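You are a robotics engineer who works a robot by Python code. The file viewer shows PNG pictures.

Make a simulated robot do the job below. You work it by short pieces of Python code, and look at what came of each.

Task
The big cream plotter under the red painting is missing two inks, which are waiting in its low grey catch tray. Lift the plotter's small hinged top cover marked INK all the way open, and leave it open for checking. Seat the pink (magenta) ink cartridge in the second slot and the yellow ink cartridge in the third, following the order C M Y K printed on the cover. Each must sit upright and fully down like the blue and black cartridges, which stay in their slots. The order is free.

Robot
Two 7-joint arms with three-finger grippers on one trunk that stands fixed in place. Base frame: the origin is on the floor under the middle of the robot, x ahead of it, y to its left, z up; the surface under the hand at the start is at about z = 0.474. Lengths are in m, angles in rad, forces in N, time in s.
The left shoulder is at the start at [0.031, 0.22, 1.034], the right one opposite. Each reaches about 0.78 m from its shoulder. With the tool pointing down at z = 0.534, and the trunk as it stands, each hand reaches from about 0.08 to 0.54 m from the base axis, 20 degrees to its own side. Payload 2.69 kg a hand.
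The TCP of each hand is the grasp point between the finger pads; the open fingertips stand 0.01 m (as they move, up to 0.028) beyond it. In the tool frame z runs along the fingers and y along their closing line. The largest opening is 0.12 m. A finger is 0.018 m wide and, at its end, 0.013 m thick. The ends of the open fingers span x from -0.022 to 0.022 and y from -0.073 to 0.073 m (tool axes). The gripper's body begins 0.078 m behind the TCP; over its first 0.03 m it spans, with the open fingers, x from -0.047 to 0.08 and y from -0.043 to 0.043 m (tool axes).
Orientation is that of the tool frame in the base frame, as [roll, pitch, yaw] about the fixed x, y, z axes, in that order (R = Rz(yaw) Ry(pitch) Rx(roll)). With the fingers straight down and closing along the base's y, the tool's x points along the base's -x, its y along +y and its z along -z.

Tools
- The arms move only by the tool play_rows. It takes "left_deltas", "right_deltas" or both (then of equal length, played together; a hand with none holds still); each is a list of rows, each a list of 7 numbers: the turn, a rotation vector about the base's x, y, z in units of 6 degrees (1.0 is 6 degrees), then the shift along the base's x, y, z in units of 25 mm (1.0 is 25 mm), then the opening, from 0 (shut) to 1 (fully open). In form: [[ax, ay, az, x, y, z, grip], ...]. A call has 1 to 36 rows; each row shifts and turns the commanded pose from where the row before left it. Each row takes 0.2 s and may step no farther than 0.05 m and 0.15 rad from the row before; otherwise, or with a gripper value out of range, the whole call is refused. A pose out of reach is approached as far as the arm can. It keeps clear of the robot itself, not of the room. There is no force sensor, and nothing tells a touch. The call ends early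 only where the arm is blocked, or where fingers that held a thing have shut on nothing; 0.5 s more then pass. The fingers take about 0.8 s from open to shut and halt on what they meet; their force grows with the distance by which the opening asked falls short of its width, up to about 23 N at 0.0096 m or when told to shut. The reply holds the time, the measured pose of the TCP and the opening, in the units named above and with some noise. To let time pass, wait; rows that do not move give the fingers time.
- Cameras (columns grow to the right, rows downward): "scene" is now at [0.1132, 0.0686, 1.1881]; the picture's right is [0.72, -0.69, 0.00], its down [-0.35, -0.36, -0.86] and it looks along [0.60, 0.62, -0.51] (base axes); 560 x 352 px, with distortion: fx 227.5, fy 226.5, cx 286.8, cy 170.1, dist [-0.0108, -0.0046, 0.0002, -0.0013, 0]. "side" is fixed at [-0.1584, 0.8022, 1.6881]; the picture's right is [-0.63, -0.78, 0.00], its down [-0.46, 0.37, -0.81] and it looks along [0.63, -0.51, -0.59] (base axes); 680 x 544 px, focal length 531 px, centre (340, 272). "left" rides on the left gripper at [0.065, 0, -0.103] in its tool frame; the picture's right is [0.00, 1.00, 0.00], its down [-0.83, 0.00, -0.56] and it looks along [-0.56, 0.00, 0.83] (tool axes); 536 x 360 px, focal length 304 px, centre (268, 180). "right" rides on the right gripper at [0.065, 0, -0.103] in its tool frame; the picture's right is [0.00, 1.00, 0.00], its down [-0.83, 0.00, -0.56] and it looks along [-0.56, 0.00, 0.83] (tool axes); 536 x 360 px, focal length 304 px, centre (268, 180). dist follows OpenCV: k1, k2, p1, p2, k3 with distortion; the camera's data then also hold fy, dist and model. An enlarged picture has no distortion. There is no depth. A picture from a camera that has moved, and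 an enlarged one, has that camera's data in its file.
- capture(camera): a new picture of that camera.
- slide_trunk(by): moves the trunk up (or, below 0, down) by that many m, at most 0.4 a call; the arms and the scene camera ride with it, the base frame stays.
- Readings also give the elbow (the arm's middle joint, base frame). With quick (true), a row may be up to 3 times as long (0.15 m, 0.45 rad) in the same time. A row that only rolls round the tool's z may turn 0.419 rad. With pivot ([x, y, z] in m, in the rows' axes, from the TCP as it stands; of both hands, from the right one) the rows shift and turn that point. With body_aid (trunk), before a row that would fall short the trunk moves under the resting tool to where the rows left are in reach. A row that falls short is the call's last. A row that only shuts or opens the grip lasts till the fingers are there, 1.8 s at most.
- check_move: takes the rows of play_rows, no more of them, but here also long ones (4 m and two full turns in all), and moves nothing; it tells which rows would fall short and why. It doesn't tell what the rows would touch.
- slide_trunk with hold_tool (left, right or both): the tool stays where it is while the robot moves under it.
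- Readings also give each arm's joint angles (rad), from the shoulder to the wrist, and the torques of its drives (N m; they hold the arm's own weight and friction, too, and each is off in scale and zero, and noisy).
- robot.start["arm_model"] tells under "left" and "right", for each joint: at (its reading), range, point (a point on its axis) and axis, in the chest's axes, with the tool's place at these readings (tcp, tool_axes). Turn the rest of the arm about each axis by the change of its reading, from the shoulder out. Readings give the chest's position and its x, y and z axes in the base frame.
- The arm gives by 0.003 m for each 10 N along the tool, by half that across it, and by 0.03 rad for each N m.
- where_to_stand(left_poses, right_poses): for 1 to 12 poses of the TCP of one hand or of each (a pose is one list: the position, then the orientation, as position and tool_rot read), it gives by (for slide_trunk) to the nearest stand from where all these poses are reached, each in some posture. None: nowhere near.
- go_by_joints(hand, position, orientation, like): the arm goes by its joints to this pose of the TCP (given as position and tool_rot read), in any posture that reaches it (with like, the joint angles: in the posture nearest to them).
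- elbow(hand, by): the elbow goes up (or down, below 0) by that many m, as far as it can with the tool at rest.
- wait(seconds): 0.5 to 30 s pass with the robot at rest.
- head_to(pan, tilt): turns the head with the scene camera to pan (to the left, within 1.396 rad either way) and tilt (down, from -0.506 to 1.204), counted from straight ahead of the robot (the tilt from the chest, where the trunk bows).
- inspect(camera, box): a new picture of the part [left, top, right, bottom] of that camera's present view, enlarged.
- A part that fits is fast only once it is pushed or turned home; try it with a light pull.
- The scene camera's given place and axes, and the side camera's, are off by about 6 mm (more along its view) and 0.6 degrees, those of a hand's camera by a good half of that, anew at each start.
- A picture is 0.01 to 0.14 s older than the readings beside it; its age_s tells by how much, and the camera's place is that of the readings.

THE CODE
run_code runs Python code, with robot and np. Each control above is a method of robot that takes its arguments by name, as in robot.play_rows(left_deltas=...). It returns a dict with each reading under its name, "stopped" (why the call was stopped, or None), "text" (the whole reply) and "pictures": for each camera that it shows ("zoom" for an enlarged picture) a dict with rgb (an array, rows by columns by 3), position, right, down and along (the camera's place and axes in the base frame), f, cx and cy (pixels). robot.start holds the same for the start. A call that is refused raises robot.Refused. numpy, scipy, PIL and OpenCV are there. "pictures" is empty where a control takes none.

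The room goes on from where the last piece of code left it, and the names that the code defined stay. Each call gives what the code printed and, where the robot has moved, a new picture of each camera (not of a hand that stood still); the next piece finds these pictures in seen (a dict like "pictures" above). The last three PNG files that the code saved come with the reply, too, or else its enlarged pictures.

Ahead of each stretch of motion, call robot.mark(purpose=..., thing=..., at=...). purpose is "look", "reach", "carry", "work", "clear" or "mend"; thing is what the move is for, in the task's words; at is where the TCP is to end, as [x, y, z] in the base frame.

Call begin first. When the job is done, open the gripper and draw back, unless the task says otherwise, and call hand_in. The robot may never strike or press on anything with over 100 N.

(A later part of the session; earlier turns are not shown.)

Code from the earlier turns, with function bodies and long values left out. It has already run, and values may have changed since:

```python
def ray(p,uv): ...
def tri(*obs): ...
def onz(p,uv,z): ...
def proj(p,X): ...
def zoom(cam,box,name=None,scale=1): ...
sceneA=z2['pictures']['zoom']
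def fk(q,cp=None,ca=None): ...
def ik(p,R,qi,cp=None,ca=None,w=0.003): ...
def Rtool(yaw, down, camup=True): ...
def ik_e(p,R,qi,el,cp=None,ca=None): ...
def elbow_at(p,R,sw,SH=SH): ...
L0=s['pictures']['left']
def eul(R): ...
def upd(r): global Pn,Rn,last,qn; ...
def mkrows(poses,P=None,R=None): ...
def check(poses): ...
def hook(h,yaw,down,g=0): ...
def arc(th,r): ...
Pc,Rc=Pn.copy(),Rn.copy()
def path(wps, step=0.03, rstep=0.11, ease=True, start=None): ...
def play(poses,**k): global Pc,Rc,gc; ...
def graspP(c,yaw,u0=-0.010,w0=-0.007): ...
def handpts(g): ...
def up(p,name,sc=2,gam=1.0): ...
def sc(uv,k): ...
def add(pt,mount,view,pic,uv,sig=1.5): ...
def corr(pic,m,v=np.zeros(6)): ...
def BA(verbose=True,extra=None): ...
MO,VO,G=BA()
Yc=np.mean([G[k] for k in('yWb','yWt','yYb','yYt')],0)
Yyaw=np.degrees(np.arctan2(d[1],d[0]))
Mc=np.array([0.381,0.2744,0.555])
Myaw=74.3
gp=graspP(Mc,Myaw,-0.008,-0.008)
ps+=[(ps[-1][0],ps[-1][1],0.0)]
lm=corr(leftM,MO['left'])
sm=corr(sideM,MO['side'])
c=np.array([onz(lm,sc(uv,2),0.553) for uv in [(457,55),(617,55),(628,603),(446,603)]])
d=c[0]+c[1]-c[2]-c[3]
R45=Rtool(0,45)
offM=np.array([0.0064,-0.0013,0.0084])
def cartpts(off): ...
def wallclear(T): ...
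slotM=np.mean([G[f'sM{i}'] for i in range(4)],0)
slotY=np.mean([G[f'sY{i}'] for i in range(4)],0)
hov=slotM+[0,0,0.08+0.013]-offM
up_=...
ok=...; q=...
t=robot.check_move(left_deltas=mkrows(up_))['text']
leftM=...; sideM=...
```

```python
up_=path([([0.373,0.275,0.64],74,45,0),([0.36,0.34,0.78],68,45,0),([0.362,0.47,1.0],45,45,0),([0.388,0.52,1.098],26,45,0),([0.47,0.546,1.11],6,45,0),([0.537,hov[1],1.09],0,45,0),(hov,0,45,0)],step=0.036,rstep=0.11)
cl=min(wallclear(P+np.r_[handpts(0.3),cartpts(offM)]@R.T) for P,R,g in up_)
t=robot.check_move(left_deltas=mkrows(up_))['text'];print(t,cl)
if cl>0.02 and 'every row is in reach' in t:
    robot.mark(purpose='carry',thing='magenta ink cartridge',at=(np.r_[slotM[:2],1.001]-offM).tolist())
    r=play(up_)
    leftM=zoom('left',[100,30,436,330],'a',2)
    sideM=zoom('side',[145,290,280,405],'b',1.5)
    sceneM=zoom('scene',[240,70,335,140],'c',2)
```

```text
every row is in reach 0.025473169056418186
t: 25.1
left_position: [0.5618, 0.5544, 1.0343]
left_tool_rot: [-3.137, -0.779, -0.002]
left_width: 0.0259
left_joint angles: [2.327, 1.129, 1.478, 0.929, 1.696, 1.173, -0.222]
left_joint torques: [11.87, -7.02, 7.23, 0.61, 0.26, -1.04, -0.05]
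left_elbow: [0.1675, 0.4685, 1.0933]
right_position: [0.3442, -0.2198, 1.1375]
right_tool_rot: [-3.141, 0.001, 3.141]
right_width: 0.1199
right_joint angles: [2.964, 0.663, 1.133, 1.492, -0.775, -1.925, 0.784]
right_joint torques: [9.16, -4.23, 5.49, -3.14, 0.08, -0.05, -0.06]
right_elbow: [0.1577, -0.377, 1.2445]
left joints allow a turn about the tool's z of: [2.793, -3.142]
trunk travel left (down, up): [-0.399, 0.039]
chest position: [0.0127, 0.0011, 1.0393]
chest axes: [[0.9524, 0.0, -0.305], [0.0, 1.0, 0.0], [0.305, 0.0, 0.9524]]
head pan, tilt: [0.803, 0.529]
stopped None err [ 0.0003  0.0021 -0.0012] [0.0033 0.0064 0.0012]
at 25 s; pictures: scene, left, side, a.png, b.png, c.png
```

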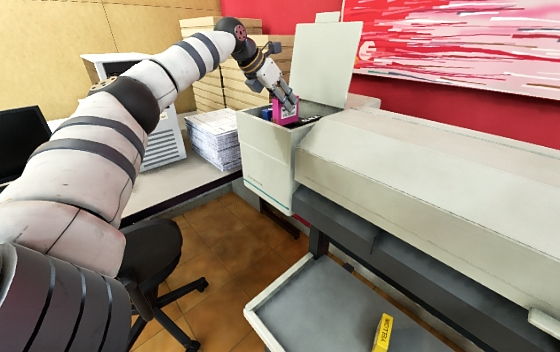

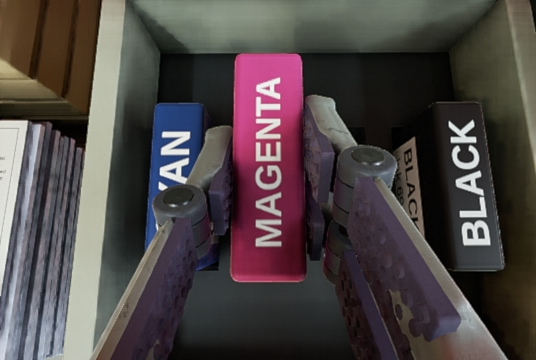

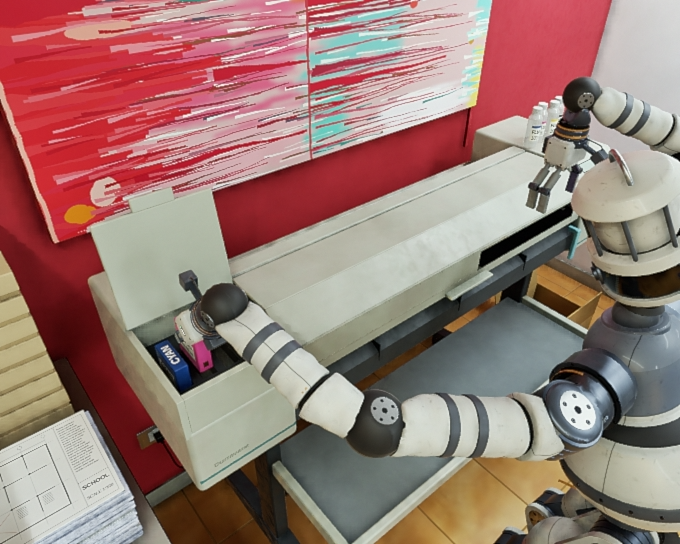

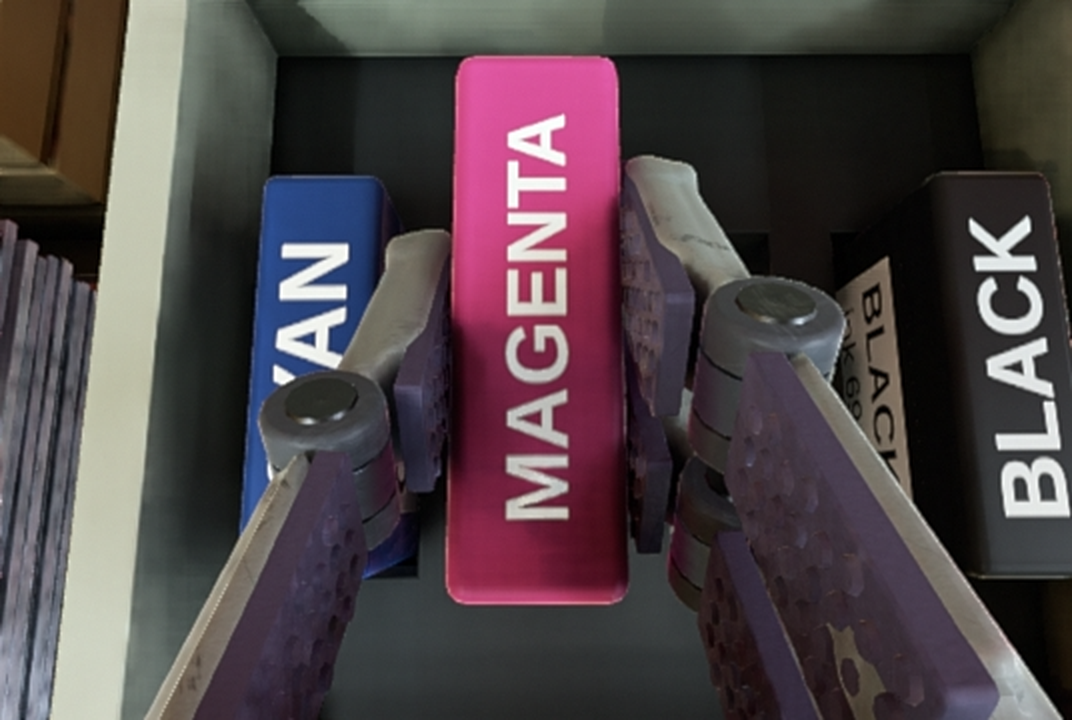

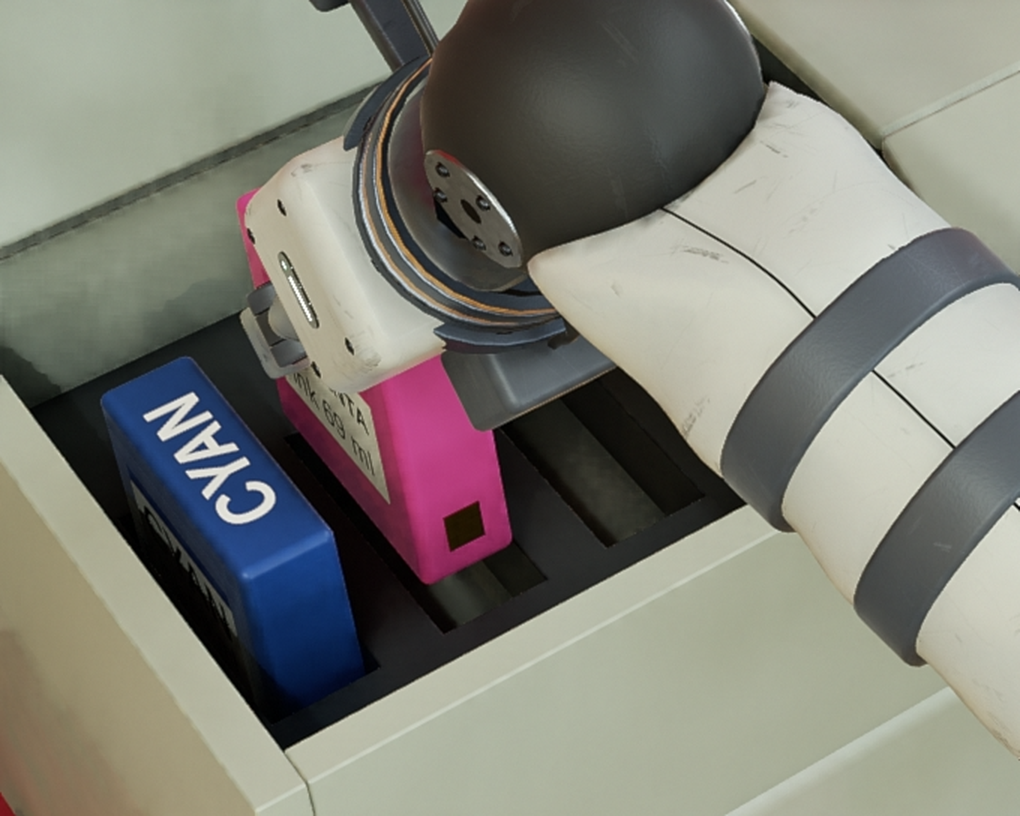

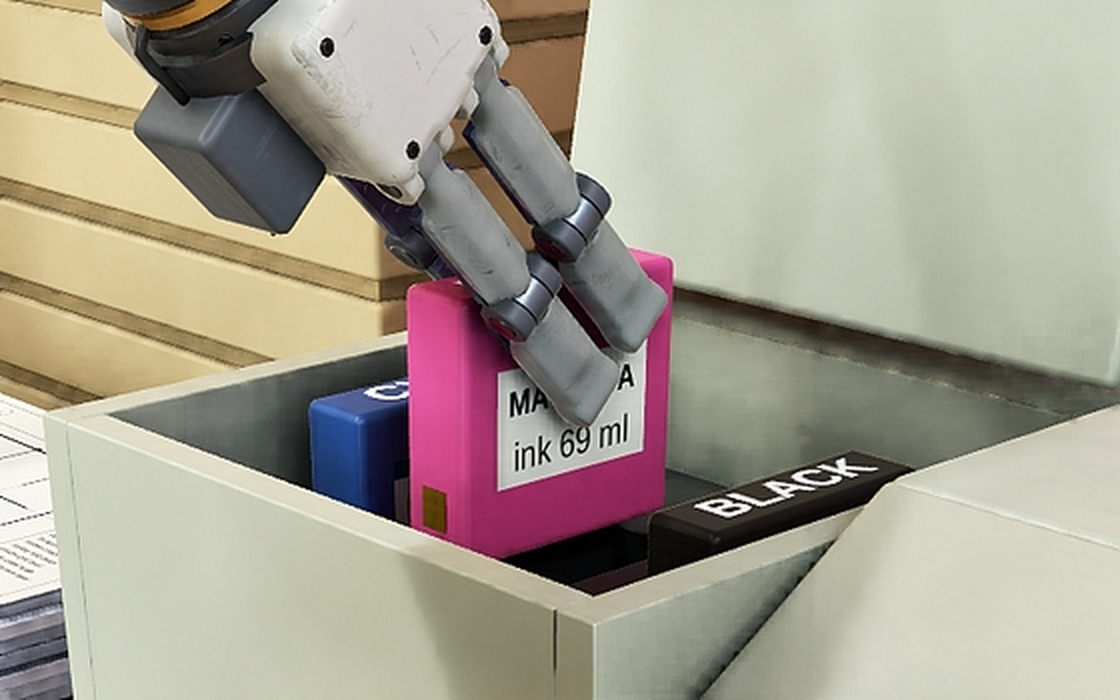

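```python
lm=corr(leftM,MO['left']);sm=corr(sideM,MO['side'],VO['S']);cm=corr(sceneM,MO['scene'])
for n,a,b in [('chip',(464,526),(434,509)),('C_FL',(243,577),(313,402)),('C_FR',(331,532),(360,421)),('topBL',(237,203),(628,247)),('box corner L',(478,431),(215,215))]:
    X,e=tri((sm,sc(a,1.5)),(cm,sc(b,2)));print(n,X,e,Rn.T@(X-Pn))
for z in (0.962,0.965,0.968):
    print(z,[onz(sm,sc(uv,1.5),z) for uv in [(427,586),(513,542),(282,412)]])
print('slot',[onz(sm,sc(uv,1.5),0.951) for uv in [(444,633),(548,579),(284,439)]])
print('cyan',[onz(lm,sc(uv,2),0.999) for uv in [(265,176),(382,176)]],G['C_BL'],G['C_BR'])
print('black',[onz(lm,sc(uv,2),0.999) for uv in [(930,171),(1047,171),(980,577)]],G['K_BL'],G['K_BR'],G['K_FL'])
print('floor',[onz(lm,sc(uv,2),0.951) for uv in [(277,56),(973,54),(768,234)]],G['floorBL'],G['floorBR'],G['sY1'])
c=np.array([onz(lm,sc(uv,2),Pn[2]+0.0064) for uv in [(457,55),(617,55),(629,604),(446,604)]]);print(c,c.mean(0))
```

```text
chip [0.5255 0.5537 0.9793] [0.0001, 0.0001] [-0.0644  0.0008  0.0136]
C_FL [0.5268 0.6108 0.9984] [0.0006, 0.0006] [-0.0503 -0.0564  0.0011]
C_FR [0.5263 0.5872 0.9982] [0.0001, 0.0001] [-0.0507 -0.0328  0.0009]
topBL [0.6135 0.5639 1.0381] [0.0016, 0.0016] [ 0.0394 -0.0094  0.0336]
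box corner L [0.4648 0.5678 1.0682] [0.0002, 0.0002] [-0.0452 -0.0136 -0.0922]
0.962 [array([0.5289, 0.5654, 0.962 ]), array([0.5287, 0.5404, 0.962 ]), array([0.6126, 0.5658, 0.962 ])]
0.965 [array([0.526 , 0.5664, 0.965 ]), array([0.5259, 0.5415, 0.965 ]), array([0.6094, 0.5667, 0.965 ])]
0.968 [array([0.5232, 0.5673, 0.968 ]), array([0.523 , 0.5426, 0.968 ]), array([0.6062, 0.5677, 0.968 ])]
slot [array([0.5215, 0.5662, 0.951 ]), array([0.5213, 0.5358, 0.951 ]), array([0.6141, 0.5665, 0.951 ])]
cyan [array([0.6097, 0.6108, 0.999 ]), array([0.6096, 0.5853, 0.999 ])] [0.6095 0.6116 0.9984] [0.6088 0.5872 0.9991]
black [array([0.6102, 0.4664, 0.999 ]), array([0.6101, 0.4411, 0.999 ]), array([0.5254, 0.4655, 0.999 ])] [0.6086 0.4673 0.9986] [0.6081 0.4434 0.9989] [0.5249 0.4662 0.999 ]
floor [array([0.6703, 0.629 , 0.951 ]), array([0.6699, 0.4222, 0.951 ]), array([0.614 , 0.4865, 0.951 ])] [0.6699 0.6297 0.9509] [0.6703 0.4249 0.9509] [0.6142 0.4874 0.9509]
[[0.611  0.5645 1.0407]
 [0.6109 0.5387 1.0407]
 [0.5262 0.539  1.0407]
 [0.5263 0.5645 1.0407]] [0.5686 0.5516 1.0407]
at 25 s; pictures: none, as the robot has not moved
```

```python
Rins=Rtool(0,44.8)
x,y=Pc[0]-0.0002,Pc[1]-0.0026
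ps=[(np.array([x,y,z]),Rins,0.0) for z in (1.032,1.027,1.021,1.014,1.006,0.999,0.994,0.991)]
robot.mark(purpose='carry',thing='magenta ink cartridge',at=ps[-1][0].tolist())
r=play(ps)
leftM=zoom('left',[100,30,436,330],'a',2)
sideM=zoom('side',[145,290,280,405],'b',1.5)
sceneM=zoom('scene',[240,70,335,140],'c',2)
```

```text
t: 27.0
left_position: [0.5608, 0.5497, 0.9927]
left_tool_rot: [3.139, -0.784, 0.0]
left_width: 0.0259
left_joint angles: [2.25, 1.204, 1.452, 1.052, 1.703, 1.059, -0.176]
left_joint torques: [8.14, -4.46, 4.77, 0.87, 0.26, -0.04, 0.06]
left_elbow: [0.1532, 0.4845, 1.0774]
right_position: [0.3439, -0.2201, 1.1374]
right_tool_rot: [-3.141, 0.001, 3.141]
right_width: 0.1199
right_joint angles: [2.962, 0.663, 1.133, 1.492, -0.775, -1.925, 0.784]
right_joint torques: [9.22, -3.8, 5.43, -2.82, 0.07, 0.02, -0.06]
right_elbow: [0.1577, -0.377, 1.2445]
left joints allow a turn about the tool's z of: [2.793, -3.142]
trunk travel left (down, up): [-0.399, 0.039]
chest position: [0.0123, 0.0008, 1.0395]
chest axes: [[0.9526, 0.0001, -0.3041], [0.0, 1.0, 0.0003], [0.3041, -0.0003, 0.9526]]
head pan, tilt: [0.803, 0.529]
stopped None err [-0.0005  0.      0.0017] [-0.0018  0.0049 -0.0018]
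at 27 s; pictures: scene, left, side, a.png, b.png, c.png
```

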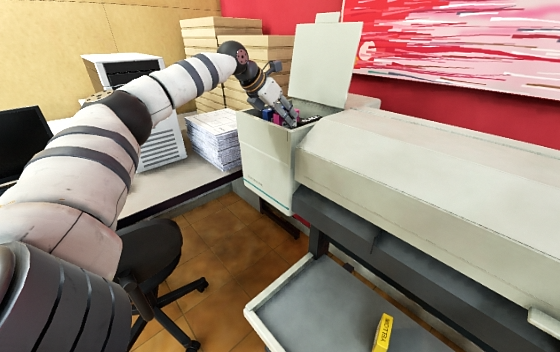

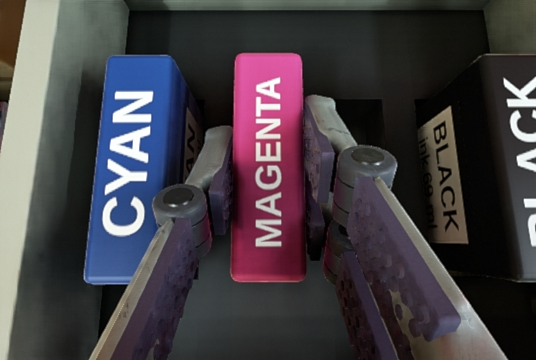

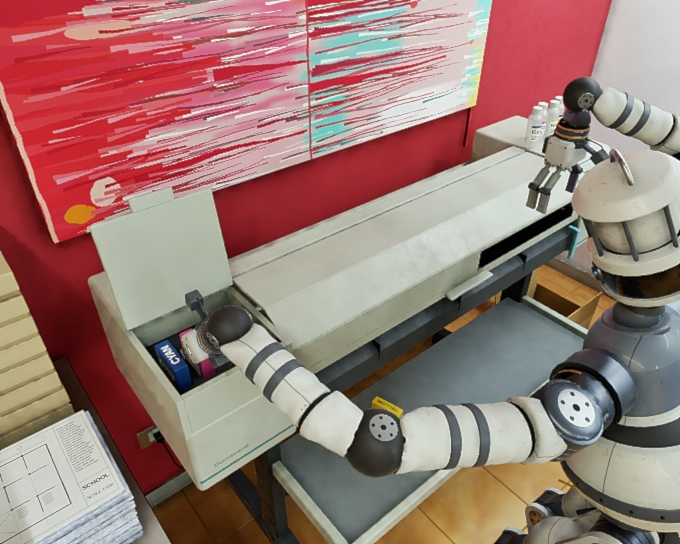

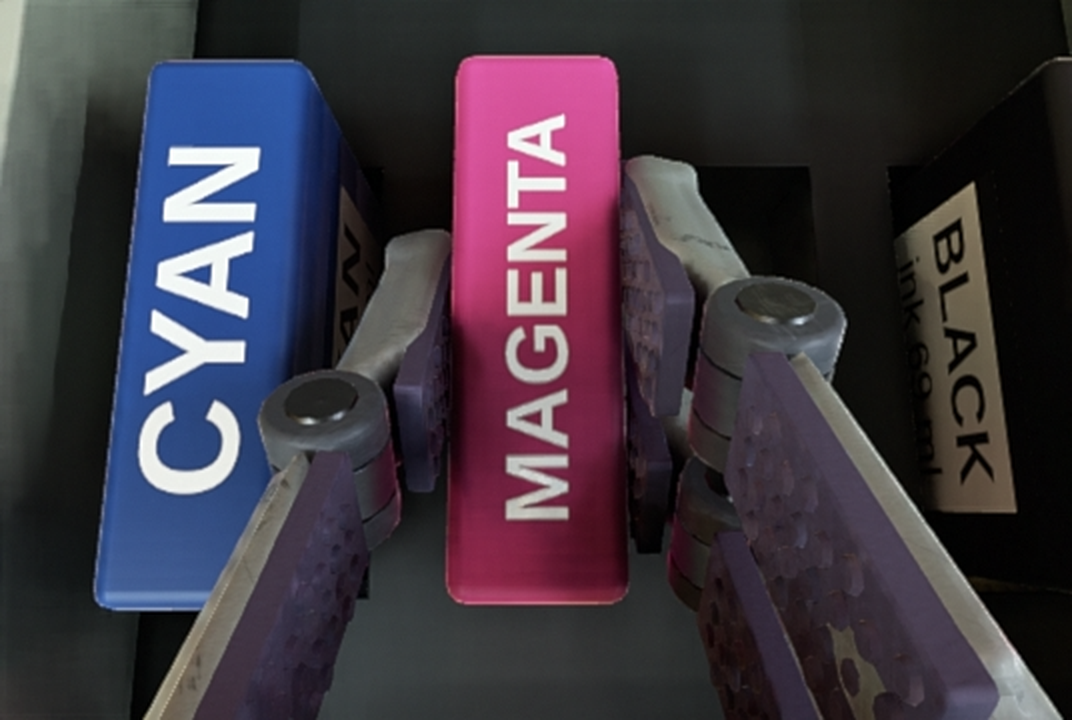

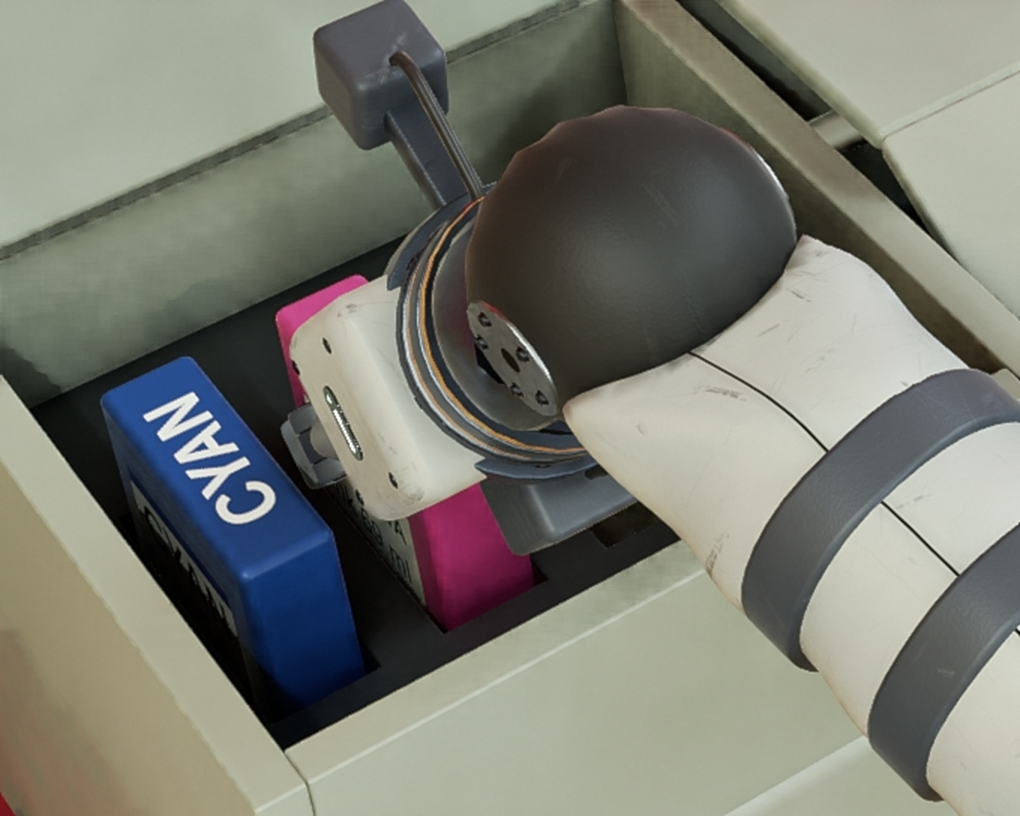

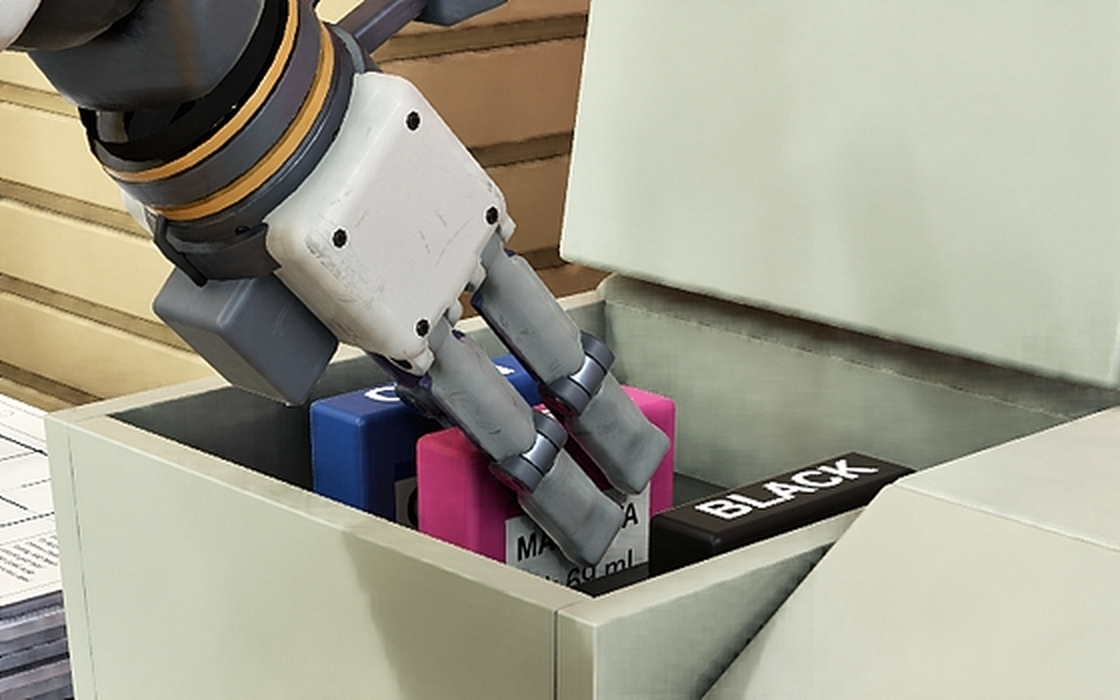

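```python
sA=corr(sceneA,MO['scene']);l0=corr(L0,MO['left'])
print('bar',tri((sA,(250,290)),(l0,(397,125))),tri((sA,(250,333)),(l0,(388,110))))
Ypre=graspP(np.r_[Yc[:2],0.555],Yyaw,-0.008,-0.001)-0.06*Rtool(Yyaw,62)[:,2]
print(Ypre)
rel=[(Pc.copy(),Rc.copy(),0.29)]
toY=path([([0.553,Pc[1],1.035],0,45,0.29),([0.50,0.54,1.068],4,45,0.36),([0.415,0.51,1.068],18,45,0.45),([0.362,0.455,0.98],45,45,0.5),([0.37,0.27,0.74],42,45,0.5),([0.41,0.125,0.635],22,45,0.5),(Ypre,Yyaw,45,0.5)],step=0.04,rstep=0.12,start=rel[-1])
q=qn.copy()
for P,R,g in toY:
    T=P+handpts(g)@R.T;q,e=ik(P,R,q);pts=fk(q)[2]
    print(P,round(wallclear(T),3),T[:,2].max().round(3),q.round(2),pts[3],pts[5])
check(rel+toY)
```

```text
bar (array([0.4557, 0.4084, 0.8287]), [0.0, 0.0]) (array([0.464 , 0.4193, 0.7527]), [0.0031, 0.0031])
[0.453 0.089 0.607]
[0.5594 0.5497 1.0124] 0.03 1.143 [ 2.29  1.19  1.46  1.04  1.69  1.11 -0.17] [0.1556 0.4805 1.085 ] [0.4034 0.5496 1.168 ]
[0.5438 0.5486 1.0472] 0.064 1.178 [ 2.38  1.2   1.48  1.06  1.65  1.21 -0.15] [0.149  0.4813 1.0954] [0.388  0.5474 1.2031]
[0.5107 0.5424 1.0664] 0.054 1.197 [ 2.47  1.29  1.49  1.24  1.57  1.29 -0.  ] [0.1223 0.4927 1.0913] [0.3551 0.5342 1.2222]
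[0.473  0.5328 1.068 ] 0.03 1.199 [2.52 1.41 1.51 1.48 1.47 1.37 0.18] [0.0921 0.5036 1.0765] [0.3185 0.5131 1.2239]
[0.4361 0.5202 1.068 ] 0.029 1.199 [2.55 1.51 1.54 1.7  1.39 1.48 0.38] [0.0689 0.5093 1.0626] [0.2844 0.4847 1.2239]
[0.4095 0.5064 1.0673] 0.039 1.198 [2.58 1.55 1.56 1.87 1.32 1.58 0.58] [0.0584 0.511  1.056 ] [0.2629 0.4534 1.2231]
[0.3936 0.496  1.0575] 0.042 1.188 [2.57 1.57 1.56 1.99 1.26 1.66 0.76] [0.0545 0.5116 1.0524] [0.2543 0.4262 1.2133]
[0.3808 0.4864 1.0409] 0.039 1.172 [2.55 1.58 1.54 2.11 1.2  1.72 0.95] [0.0528 0.5119 1.0496] [0.2505 0.4008 1.1967]
[0.3695 0.4751 1.0173] 0.031 1.148 [2.52 1.58 1.5  2.21 1.14 1.78 1.15] [0.0537 0.5119 1.0478] [0.2501 0.3749 1.1732]
[0.3621 0.4577 0.9842] 0.035 1.115 [2.46 1.57 1.44 2.32 1.08 1.81 1.35] [0.058  0.5116 1.0469] [0.2517 0.3477 1.14  ]
[0.3622 0.436  0.9517] 0.035 1.082 [2.39 1.55 1.38 2.41 1.02 1.78 1.49] [0.0645 0.511  1.0463] [0.2518 0.3259 1.1075]
[0.3626 0.4141 0.9193] 0.035 1.05 [2.32 1.5  1.31 2.47 0.94 1.76 1.64] [0.0777 0.5091 1.0475] [0.252  0.3044 1.0752]
[0.3633 0.3918 0.8873] 0.034 1.018 [2.23 1.43 1.25 2.51 0.86 1.75 1.79] [0.0986 0.5049 1.0488] [0.2522 0.2826 1.0431]
[0.3642 0.369  0.8557] 0.033 0.986 [2.14 1.32 1.19 2.51 0.78 1.75 1.94] [0.128  0.4964 1.0482] [0.2548 0.2604 1.0119]
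[0.3654 0.3453 0.8246] 0.032 0.955 [2.03 1.21 1.14 2.51 0.69 1.76 2.08] [0.1592 0.4836 1.0419] [0.2528 0.2376 0.9804]
[0.3667 0.3207 0.7943] 0.031 0.925 [1.93 1.08 1.11 2.48 0.63 1.78 2.21] [0.1923 0.465  1.0299] [0.2532 0.214  0.9501]
[0.3683 0.2949 0.7651] 0.03 0.896 [1.84 0.94 1.1  2.42 0.58 1.81 2.31] [0.222  0.4416 1.0128] [0.2536 0.1893 0.9209]
[0.3702 0.2673 0.7375] 0.028 0.868 [1.75 0.81 1.09 2.35 0.55 1.83 2.39] [0.2466 0.4146 0.9926] [0.2542 0.1633 0.8933]
[0.374  0.2374 0.7127] 0.024 0.844 [1.68 0.69 1.08 2.27 0.52 1.82 2.43] [0.2644 0.3871 0.9735] [0.2538 0.1382 0.8686]
[0.3804 0.2061 0.6903] 0.019 0.821 [1.63 0.59 1.07 2.18 0.48 1.79 2.42] [0.2767 0.3609 0.9578] [0.2534 0.1158 0.8461]
[0.3893 0.1745 0.6691] 0.012 0.8 [1.6  0.49 1.05 2.09 0.43 1.74 2.39] [0.2852 0.336  0.9449] [0.2548 0.0957 0.825 ]
[0.4009 0.1435 0.6484] 0.002 0.779 [1.57 0.4  1.03 1.98 0.39 1.66 2.35] [0.2907 0.3124 0.9341] [0.2597 0.0774 0.8042]
[0.4175 0.1152 0.6275] 0.0 0.758 [1.54 0.32 1.01 1.85 0.36 1.56 2.3 ] [0.2939 0.2903 0.9248] [0.2714 0.061  0.7834]
[0.4395 0.0978 0.614 ] 0.0 0.745 [1.53 0.27 1.01 1.73 0.36 1.46 2.24] [0.2957 0.2758 0.9209] [0.2906 0.0517 0.7698]
[0.453 0.089 0.607] 0.002 0.738 [1.52 0.24 1.01 1.66 0.36 1.4  2.21] [0.2963 0.2679 0.9189] [0.3028 0.0473 0.7628]
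every row is in reach
at 27 s; pictures: scene, side
```

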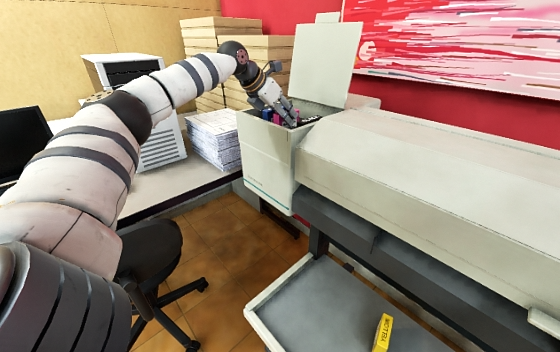

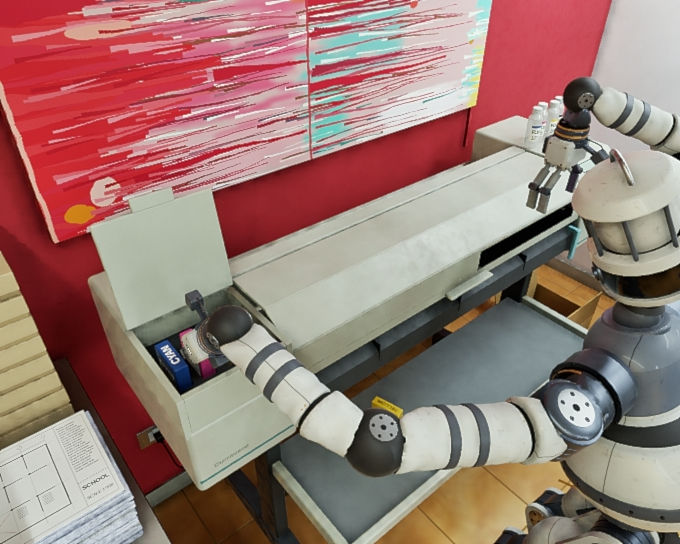

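```python
def handpts(g):
    w=0.06*g
    return np.array([[x,y,0.026] for x in(-0.022,0.022) for y in (-w-0.013,w+0.013)]+[[x,y,-0.024] for x in(-0.022,0.022) for y in (-w-0.023,w+0.023)]+[[x,y,z] for x in(-0.047,0.04) for y in (-0.045,0.045) for z in (-0.078,-0.13)]+[[x,y,z] for x,z in((0.08,-0.093),(0.096,-0.12),(0.07,-0.137)) for y in (-0.016,0.016)])
def plotclear(T):
    # front face from z .75 to 1.005; inside the bay only the wall counts
    inbay=(T[:,1]>0.425)&(T[:,2]>0.9)
    dx=np.maximum(0.452-T[:,0],0);dx=np.where(inbay,np.maximum(dx,T[:,0]-0.465),dx)
    dz=np.maximum(np.maximum(T[:,2]-1.005,0.75-T[:,2]),0);return np.hypot(dx,dz).min()
Ygp=graspP(np.r_[Yc[:2],0.555],Yyaw,-0.008,-0.001)
Ypre=Ygp-0.048*Rtool(Yyaw,45)[:,2]
toY=path([([0.553,Pc[1],1.035],0,45,0.29),([0.50,0.54,1.068],4,45,0.36),([0.415,0.51,1.068],18,45,0.45),([0.364,0.455,0.98],45,45,0.5),([0.368,0.30,0.75],48,45,0.5),([0.40,0.135,0.622],24,45,0.5),(Ypre,Yyaw,45,0.5)],step=0.04,rstep=0.12,start=rel[-1])
cl=[round(plotclear(P+handpts(g)@R.T),3) for P,R,g in toY];print(np.array(cl))
t=robot.check_move(left_deltas=mkrows(rel+toY))['text'];print(t)
if min(cl)>0.018 and 'every row is in reach' in t:
    robot.mark(purpose='clear',thing='magenta ink cartridge',at=toY[1][0].tolist())
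    r=play(rel+toY[:2])
    leftM=zoom('left',[100,0,436,300],'b',2)
    if not r['stopped']:
        robot.mark(purpose='reach',thing='yellow ink cartridge',at=Ygp.tolist())
        r=play(toY[2:])
        leftY=zoom('left',[100,0,436,226],'a',2)
        sideM=zoom('side',[145,290,280,405],'c',1.5)
```

```text
[0.03  0.063 0.053 0.029 0.03  0.039 0.042 0.036 0.029 0.034 0.033 0.033
 0.033 0.032 0.031 0.03  0.03  0.041 0.048 0.06  0.065 0.057 0.046 0.029
 0.019]
every row is in reach
t: 28.6
left_position: [0.5417, 0.5508, 1.0451]
left_tool_rot: [-3.136, -0.778, 0.005]
left_width: 0.0345
left_joint angles: [2.388, 1.199, 1.47, 1.052, 1.655, 1.211, -0.15]
left_joint torques: [10.63, -7.4, 7.23, 0.51, 0.11, -0.93, -0.05]
left_elbow: [0.1487, 0.4834, 1.096]
right_position: [0.3445, -0.2197, 1.1372]
right_tool_rot: [-3.141, 0.001, 3.141]
right_width: 0.1199
right_joint angles: [2.964, 0.663, 1.133, 1.492, -0.775, -1.925, 0.784]
right_joint torques: [10.38, -3.58, 5.71, -3.16, 0.08, -0.12, -0.03]
right_elbow: [0.1577, -0.377, 1.2445]
left joints allow a turn about the tool's z of: [2.793, -3.142]
trunk travel left (down, up): [-0.399, 0.039]
chest position: [0.0129, 0.0012, 1.0392]
chest axes: [[0.9522, 0.0, -0.3054], [0.0, 1.0, -0.0001], [0.3054, 0.0001, 0.9522]]
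head pan, tilt: [0.803, 0.529]
stopped None err [-0.0015  0.0023 -0.0027] [0.0039 0.0074 0.0009]
t: 33.8
left_position: [0.4476, 0.0865, 0.5864]
left_tool_rot: [-3.136, -0.775, 0.267]
left_width: 0.0584
left_joint angles: [1.513, 0.197, 0.942, 1.597, 0.367, 1.353, 2.269]
left_joint torques: [13.13, -0.71, 5.49, 1.39, -0.93, 0.67, 0.03]
left_elbow: [0.2972, 0.2553, 0.9122]
right_position: [0.3442, -0.2198, 1.1374]
right_tool_rot: [-3.141, 0.001, 3.141]
right_width: 0.1199
right_joint angles: [2.965, 0.663, 1.133, 1.491, -0.773, -1.927, 0.785]
right_joint torques: [9.32, -3.46, 5.53, -3.22, 0.08, -0.08, -0.04]
right_elbow: [0.1577, -0.377, 1.2445]
left joints allow a turn about the tool's z of: [5.934, -1.92]
trunk travel left (down, up): [-0.399, 0.039]
chest position: [0.0123, 0.0001, 1.04]
chest axes: [[0.9519, 0.0, -0.3063], [0.0, 1.0, 0.0], [0.3063, 0.0, 0.9519]]
head pan, tilt: [0.803, 0.529]
stopped None err [ 0.0001 -0.0009 -0.0015] [ 0.0011  0.0111 -0.0005]
at 34 s; pictures: scene, left, side, b.png, a.png, c.png
```

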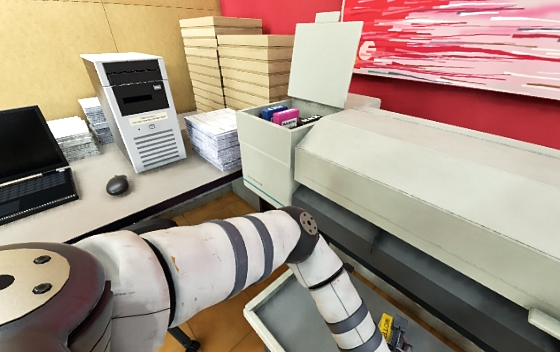

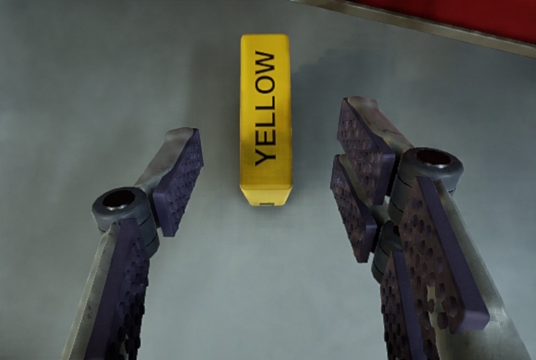

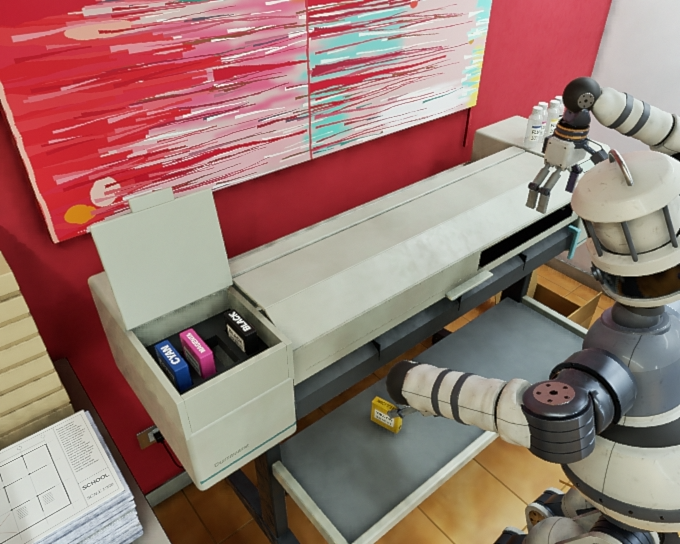

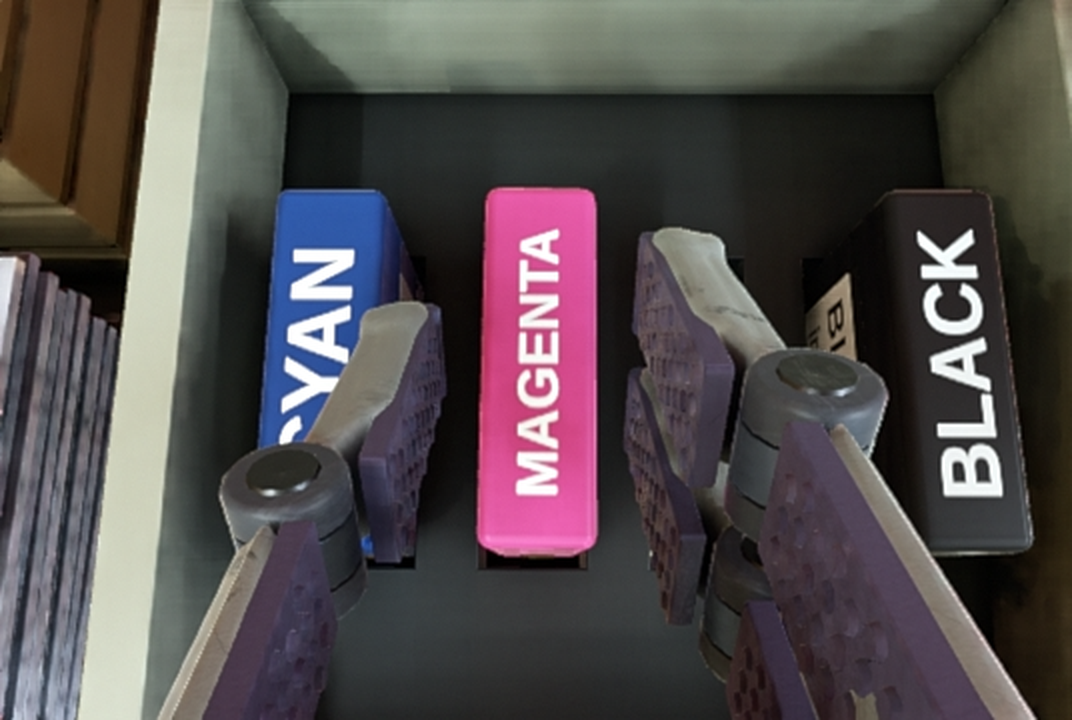

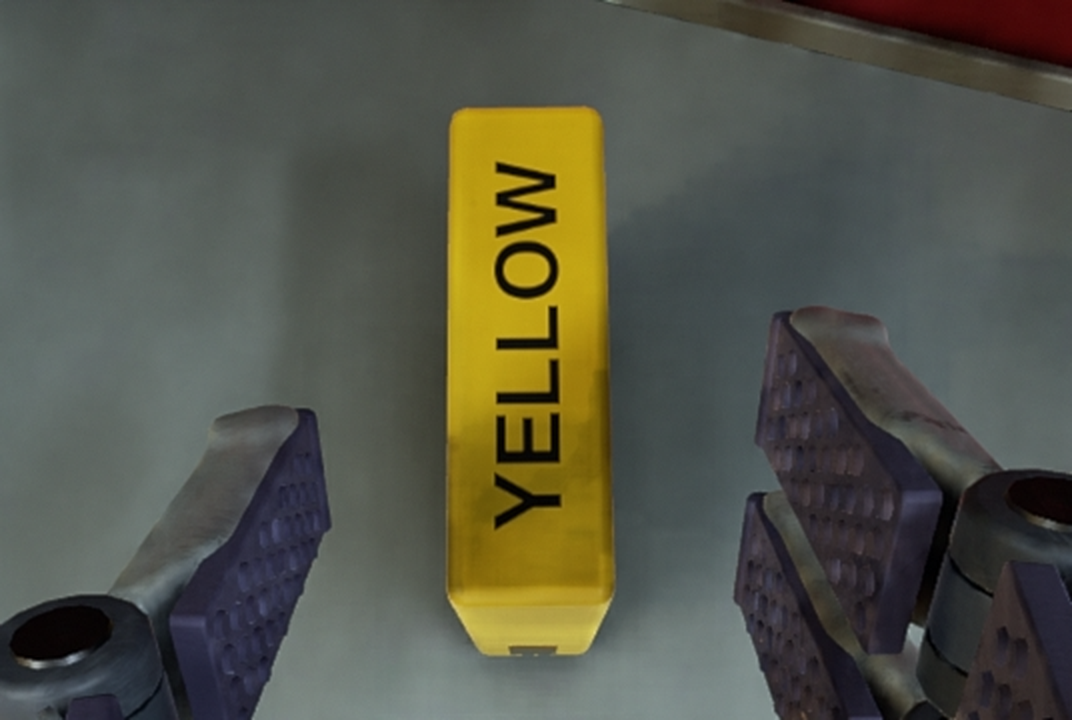

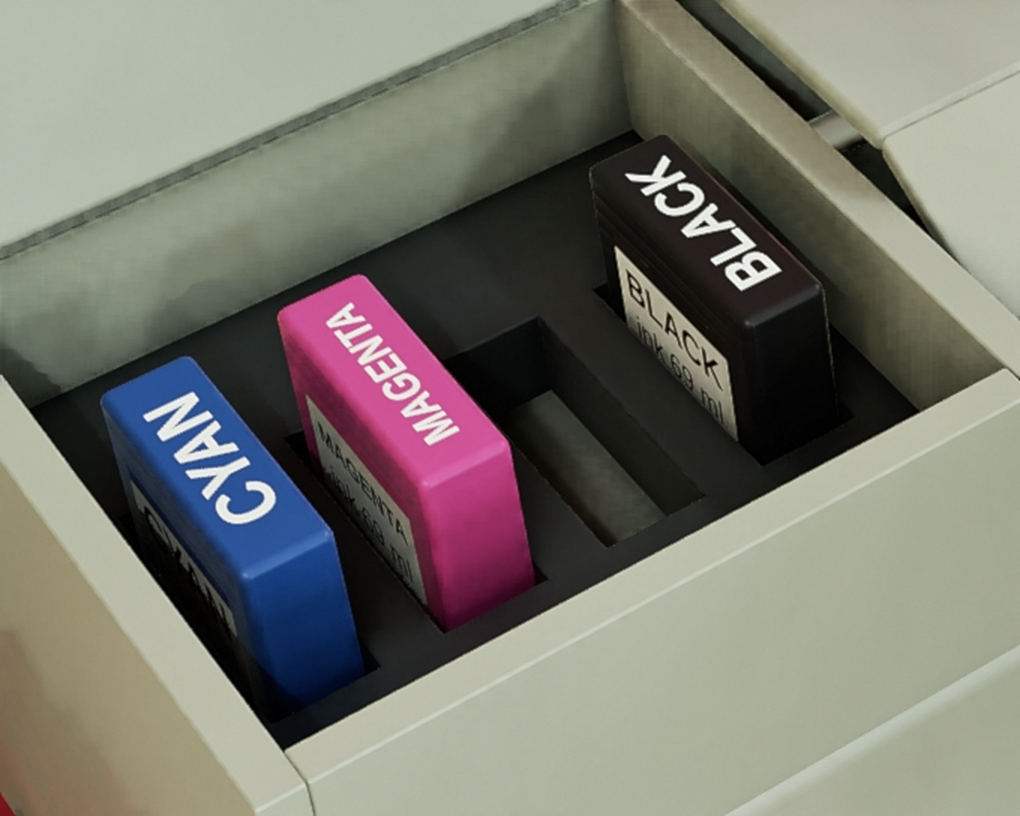

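```python
ly=corr(leftY,MO['left'])
for z in (0.553,0.555):
    c=np.array([onz(ly,sc(uv,2),z-0.002) for uv in [(450,108),(602,105),(616,603),(445,604)]])
    d=c[0]+c[1]-c[2]-c[3];print(z,c.mean(0),np.degrees(np.arctan2(d[1],d[0])),np.linalg.norm(d)/2,np.linalg.norm(c[0]-c[1]))
Yc=np.r_[c.mean(0)[:2],0.555];Yyaw=(np.degrees(np.arctan2(d[1],d[0]))+Yyaw)/2
assert np.linalg.norm(Yc[:2]-[0.488,0.0987])<0.006
gp=graspP(Yc,Yyaw,-0.008,-0.003)
robot.mark(purpose='reach',thing='yellow ink cartridge',at=gp.tolist())
ps=path([(gp+[-0.0003,0.0012,0.002],Yyaw,53.5,0.38)],step=0.02)
ps+=[(ps[-1][0],ps[-1][1],0.0)]
r=play(ps)
leftY=zoom('left',[100,30,436,330],'a',2)
sideY=zoom('side',[340,355,450,450],'b',1.5)
```

```text
0.553 [0.4899 0.0997 0.551 ] 15.922262784197065 0.08575146201747624 0.025924735308425692
0.555 [0.4891 0.0994 0.553 ] 15.922262784197072 0.08458711038529224 0.025572723725647596
t: 35.8
left_position: [0.4817, 0.0987, 0.5527]
left_tool_rot: [-3.137, -0.631, 0.27]
left_width: 0.0259
left_joint angles: [1.499, 0.201, 0.977, 1.363, 0.527, 1.077, 2.091]
left_joint torques: [13.43, -1.59, 5.48, 0.48, -0.6, 0.44, 0.0]
left_elbow: [0.2968, 0.2513, 0.9106]
right_position: [0.3442, -0.2198, 1.1374]
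right_tool_rot: [-3.141, 0.001, 3.141]
right_width: 0.1199
right_joint angles: [2.965, 0.663, 1.133, 1.491, -0.773, -1.927, 0.785]
right_joint torques: [9.69, -3.81, 5.45, -3.08, 0.09, -0.06, -0.04]
right_elbow: [0.1577, -0.377, 1.2445]
left joints allow a turn about the tool's z of: [5.76, -1.92]
trunk travel left (down, up): [-0.399, 0.039]
chest position: [0.0123, 0.0001, 1.04]
chest axes: [[0.9519, 0.0, -0.3063], [0.0, 1.0, 0.0], [0.3063, 0.0, 0.9519]]
head pan, tilt: [0.803, 0.529]
stopped None err [ 0.0006  0.0002 -0.0013] [ 0.0019  0.0068 -0.0019]
at 36 s; pictures: scene, left, side, a.png, b.png
```

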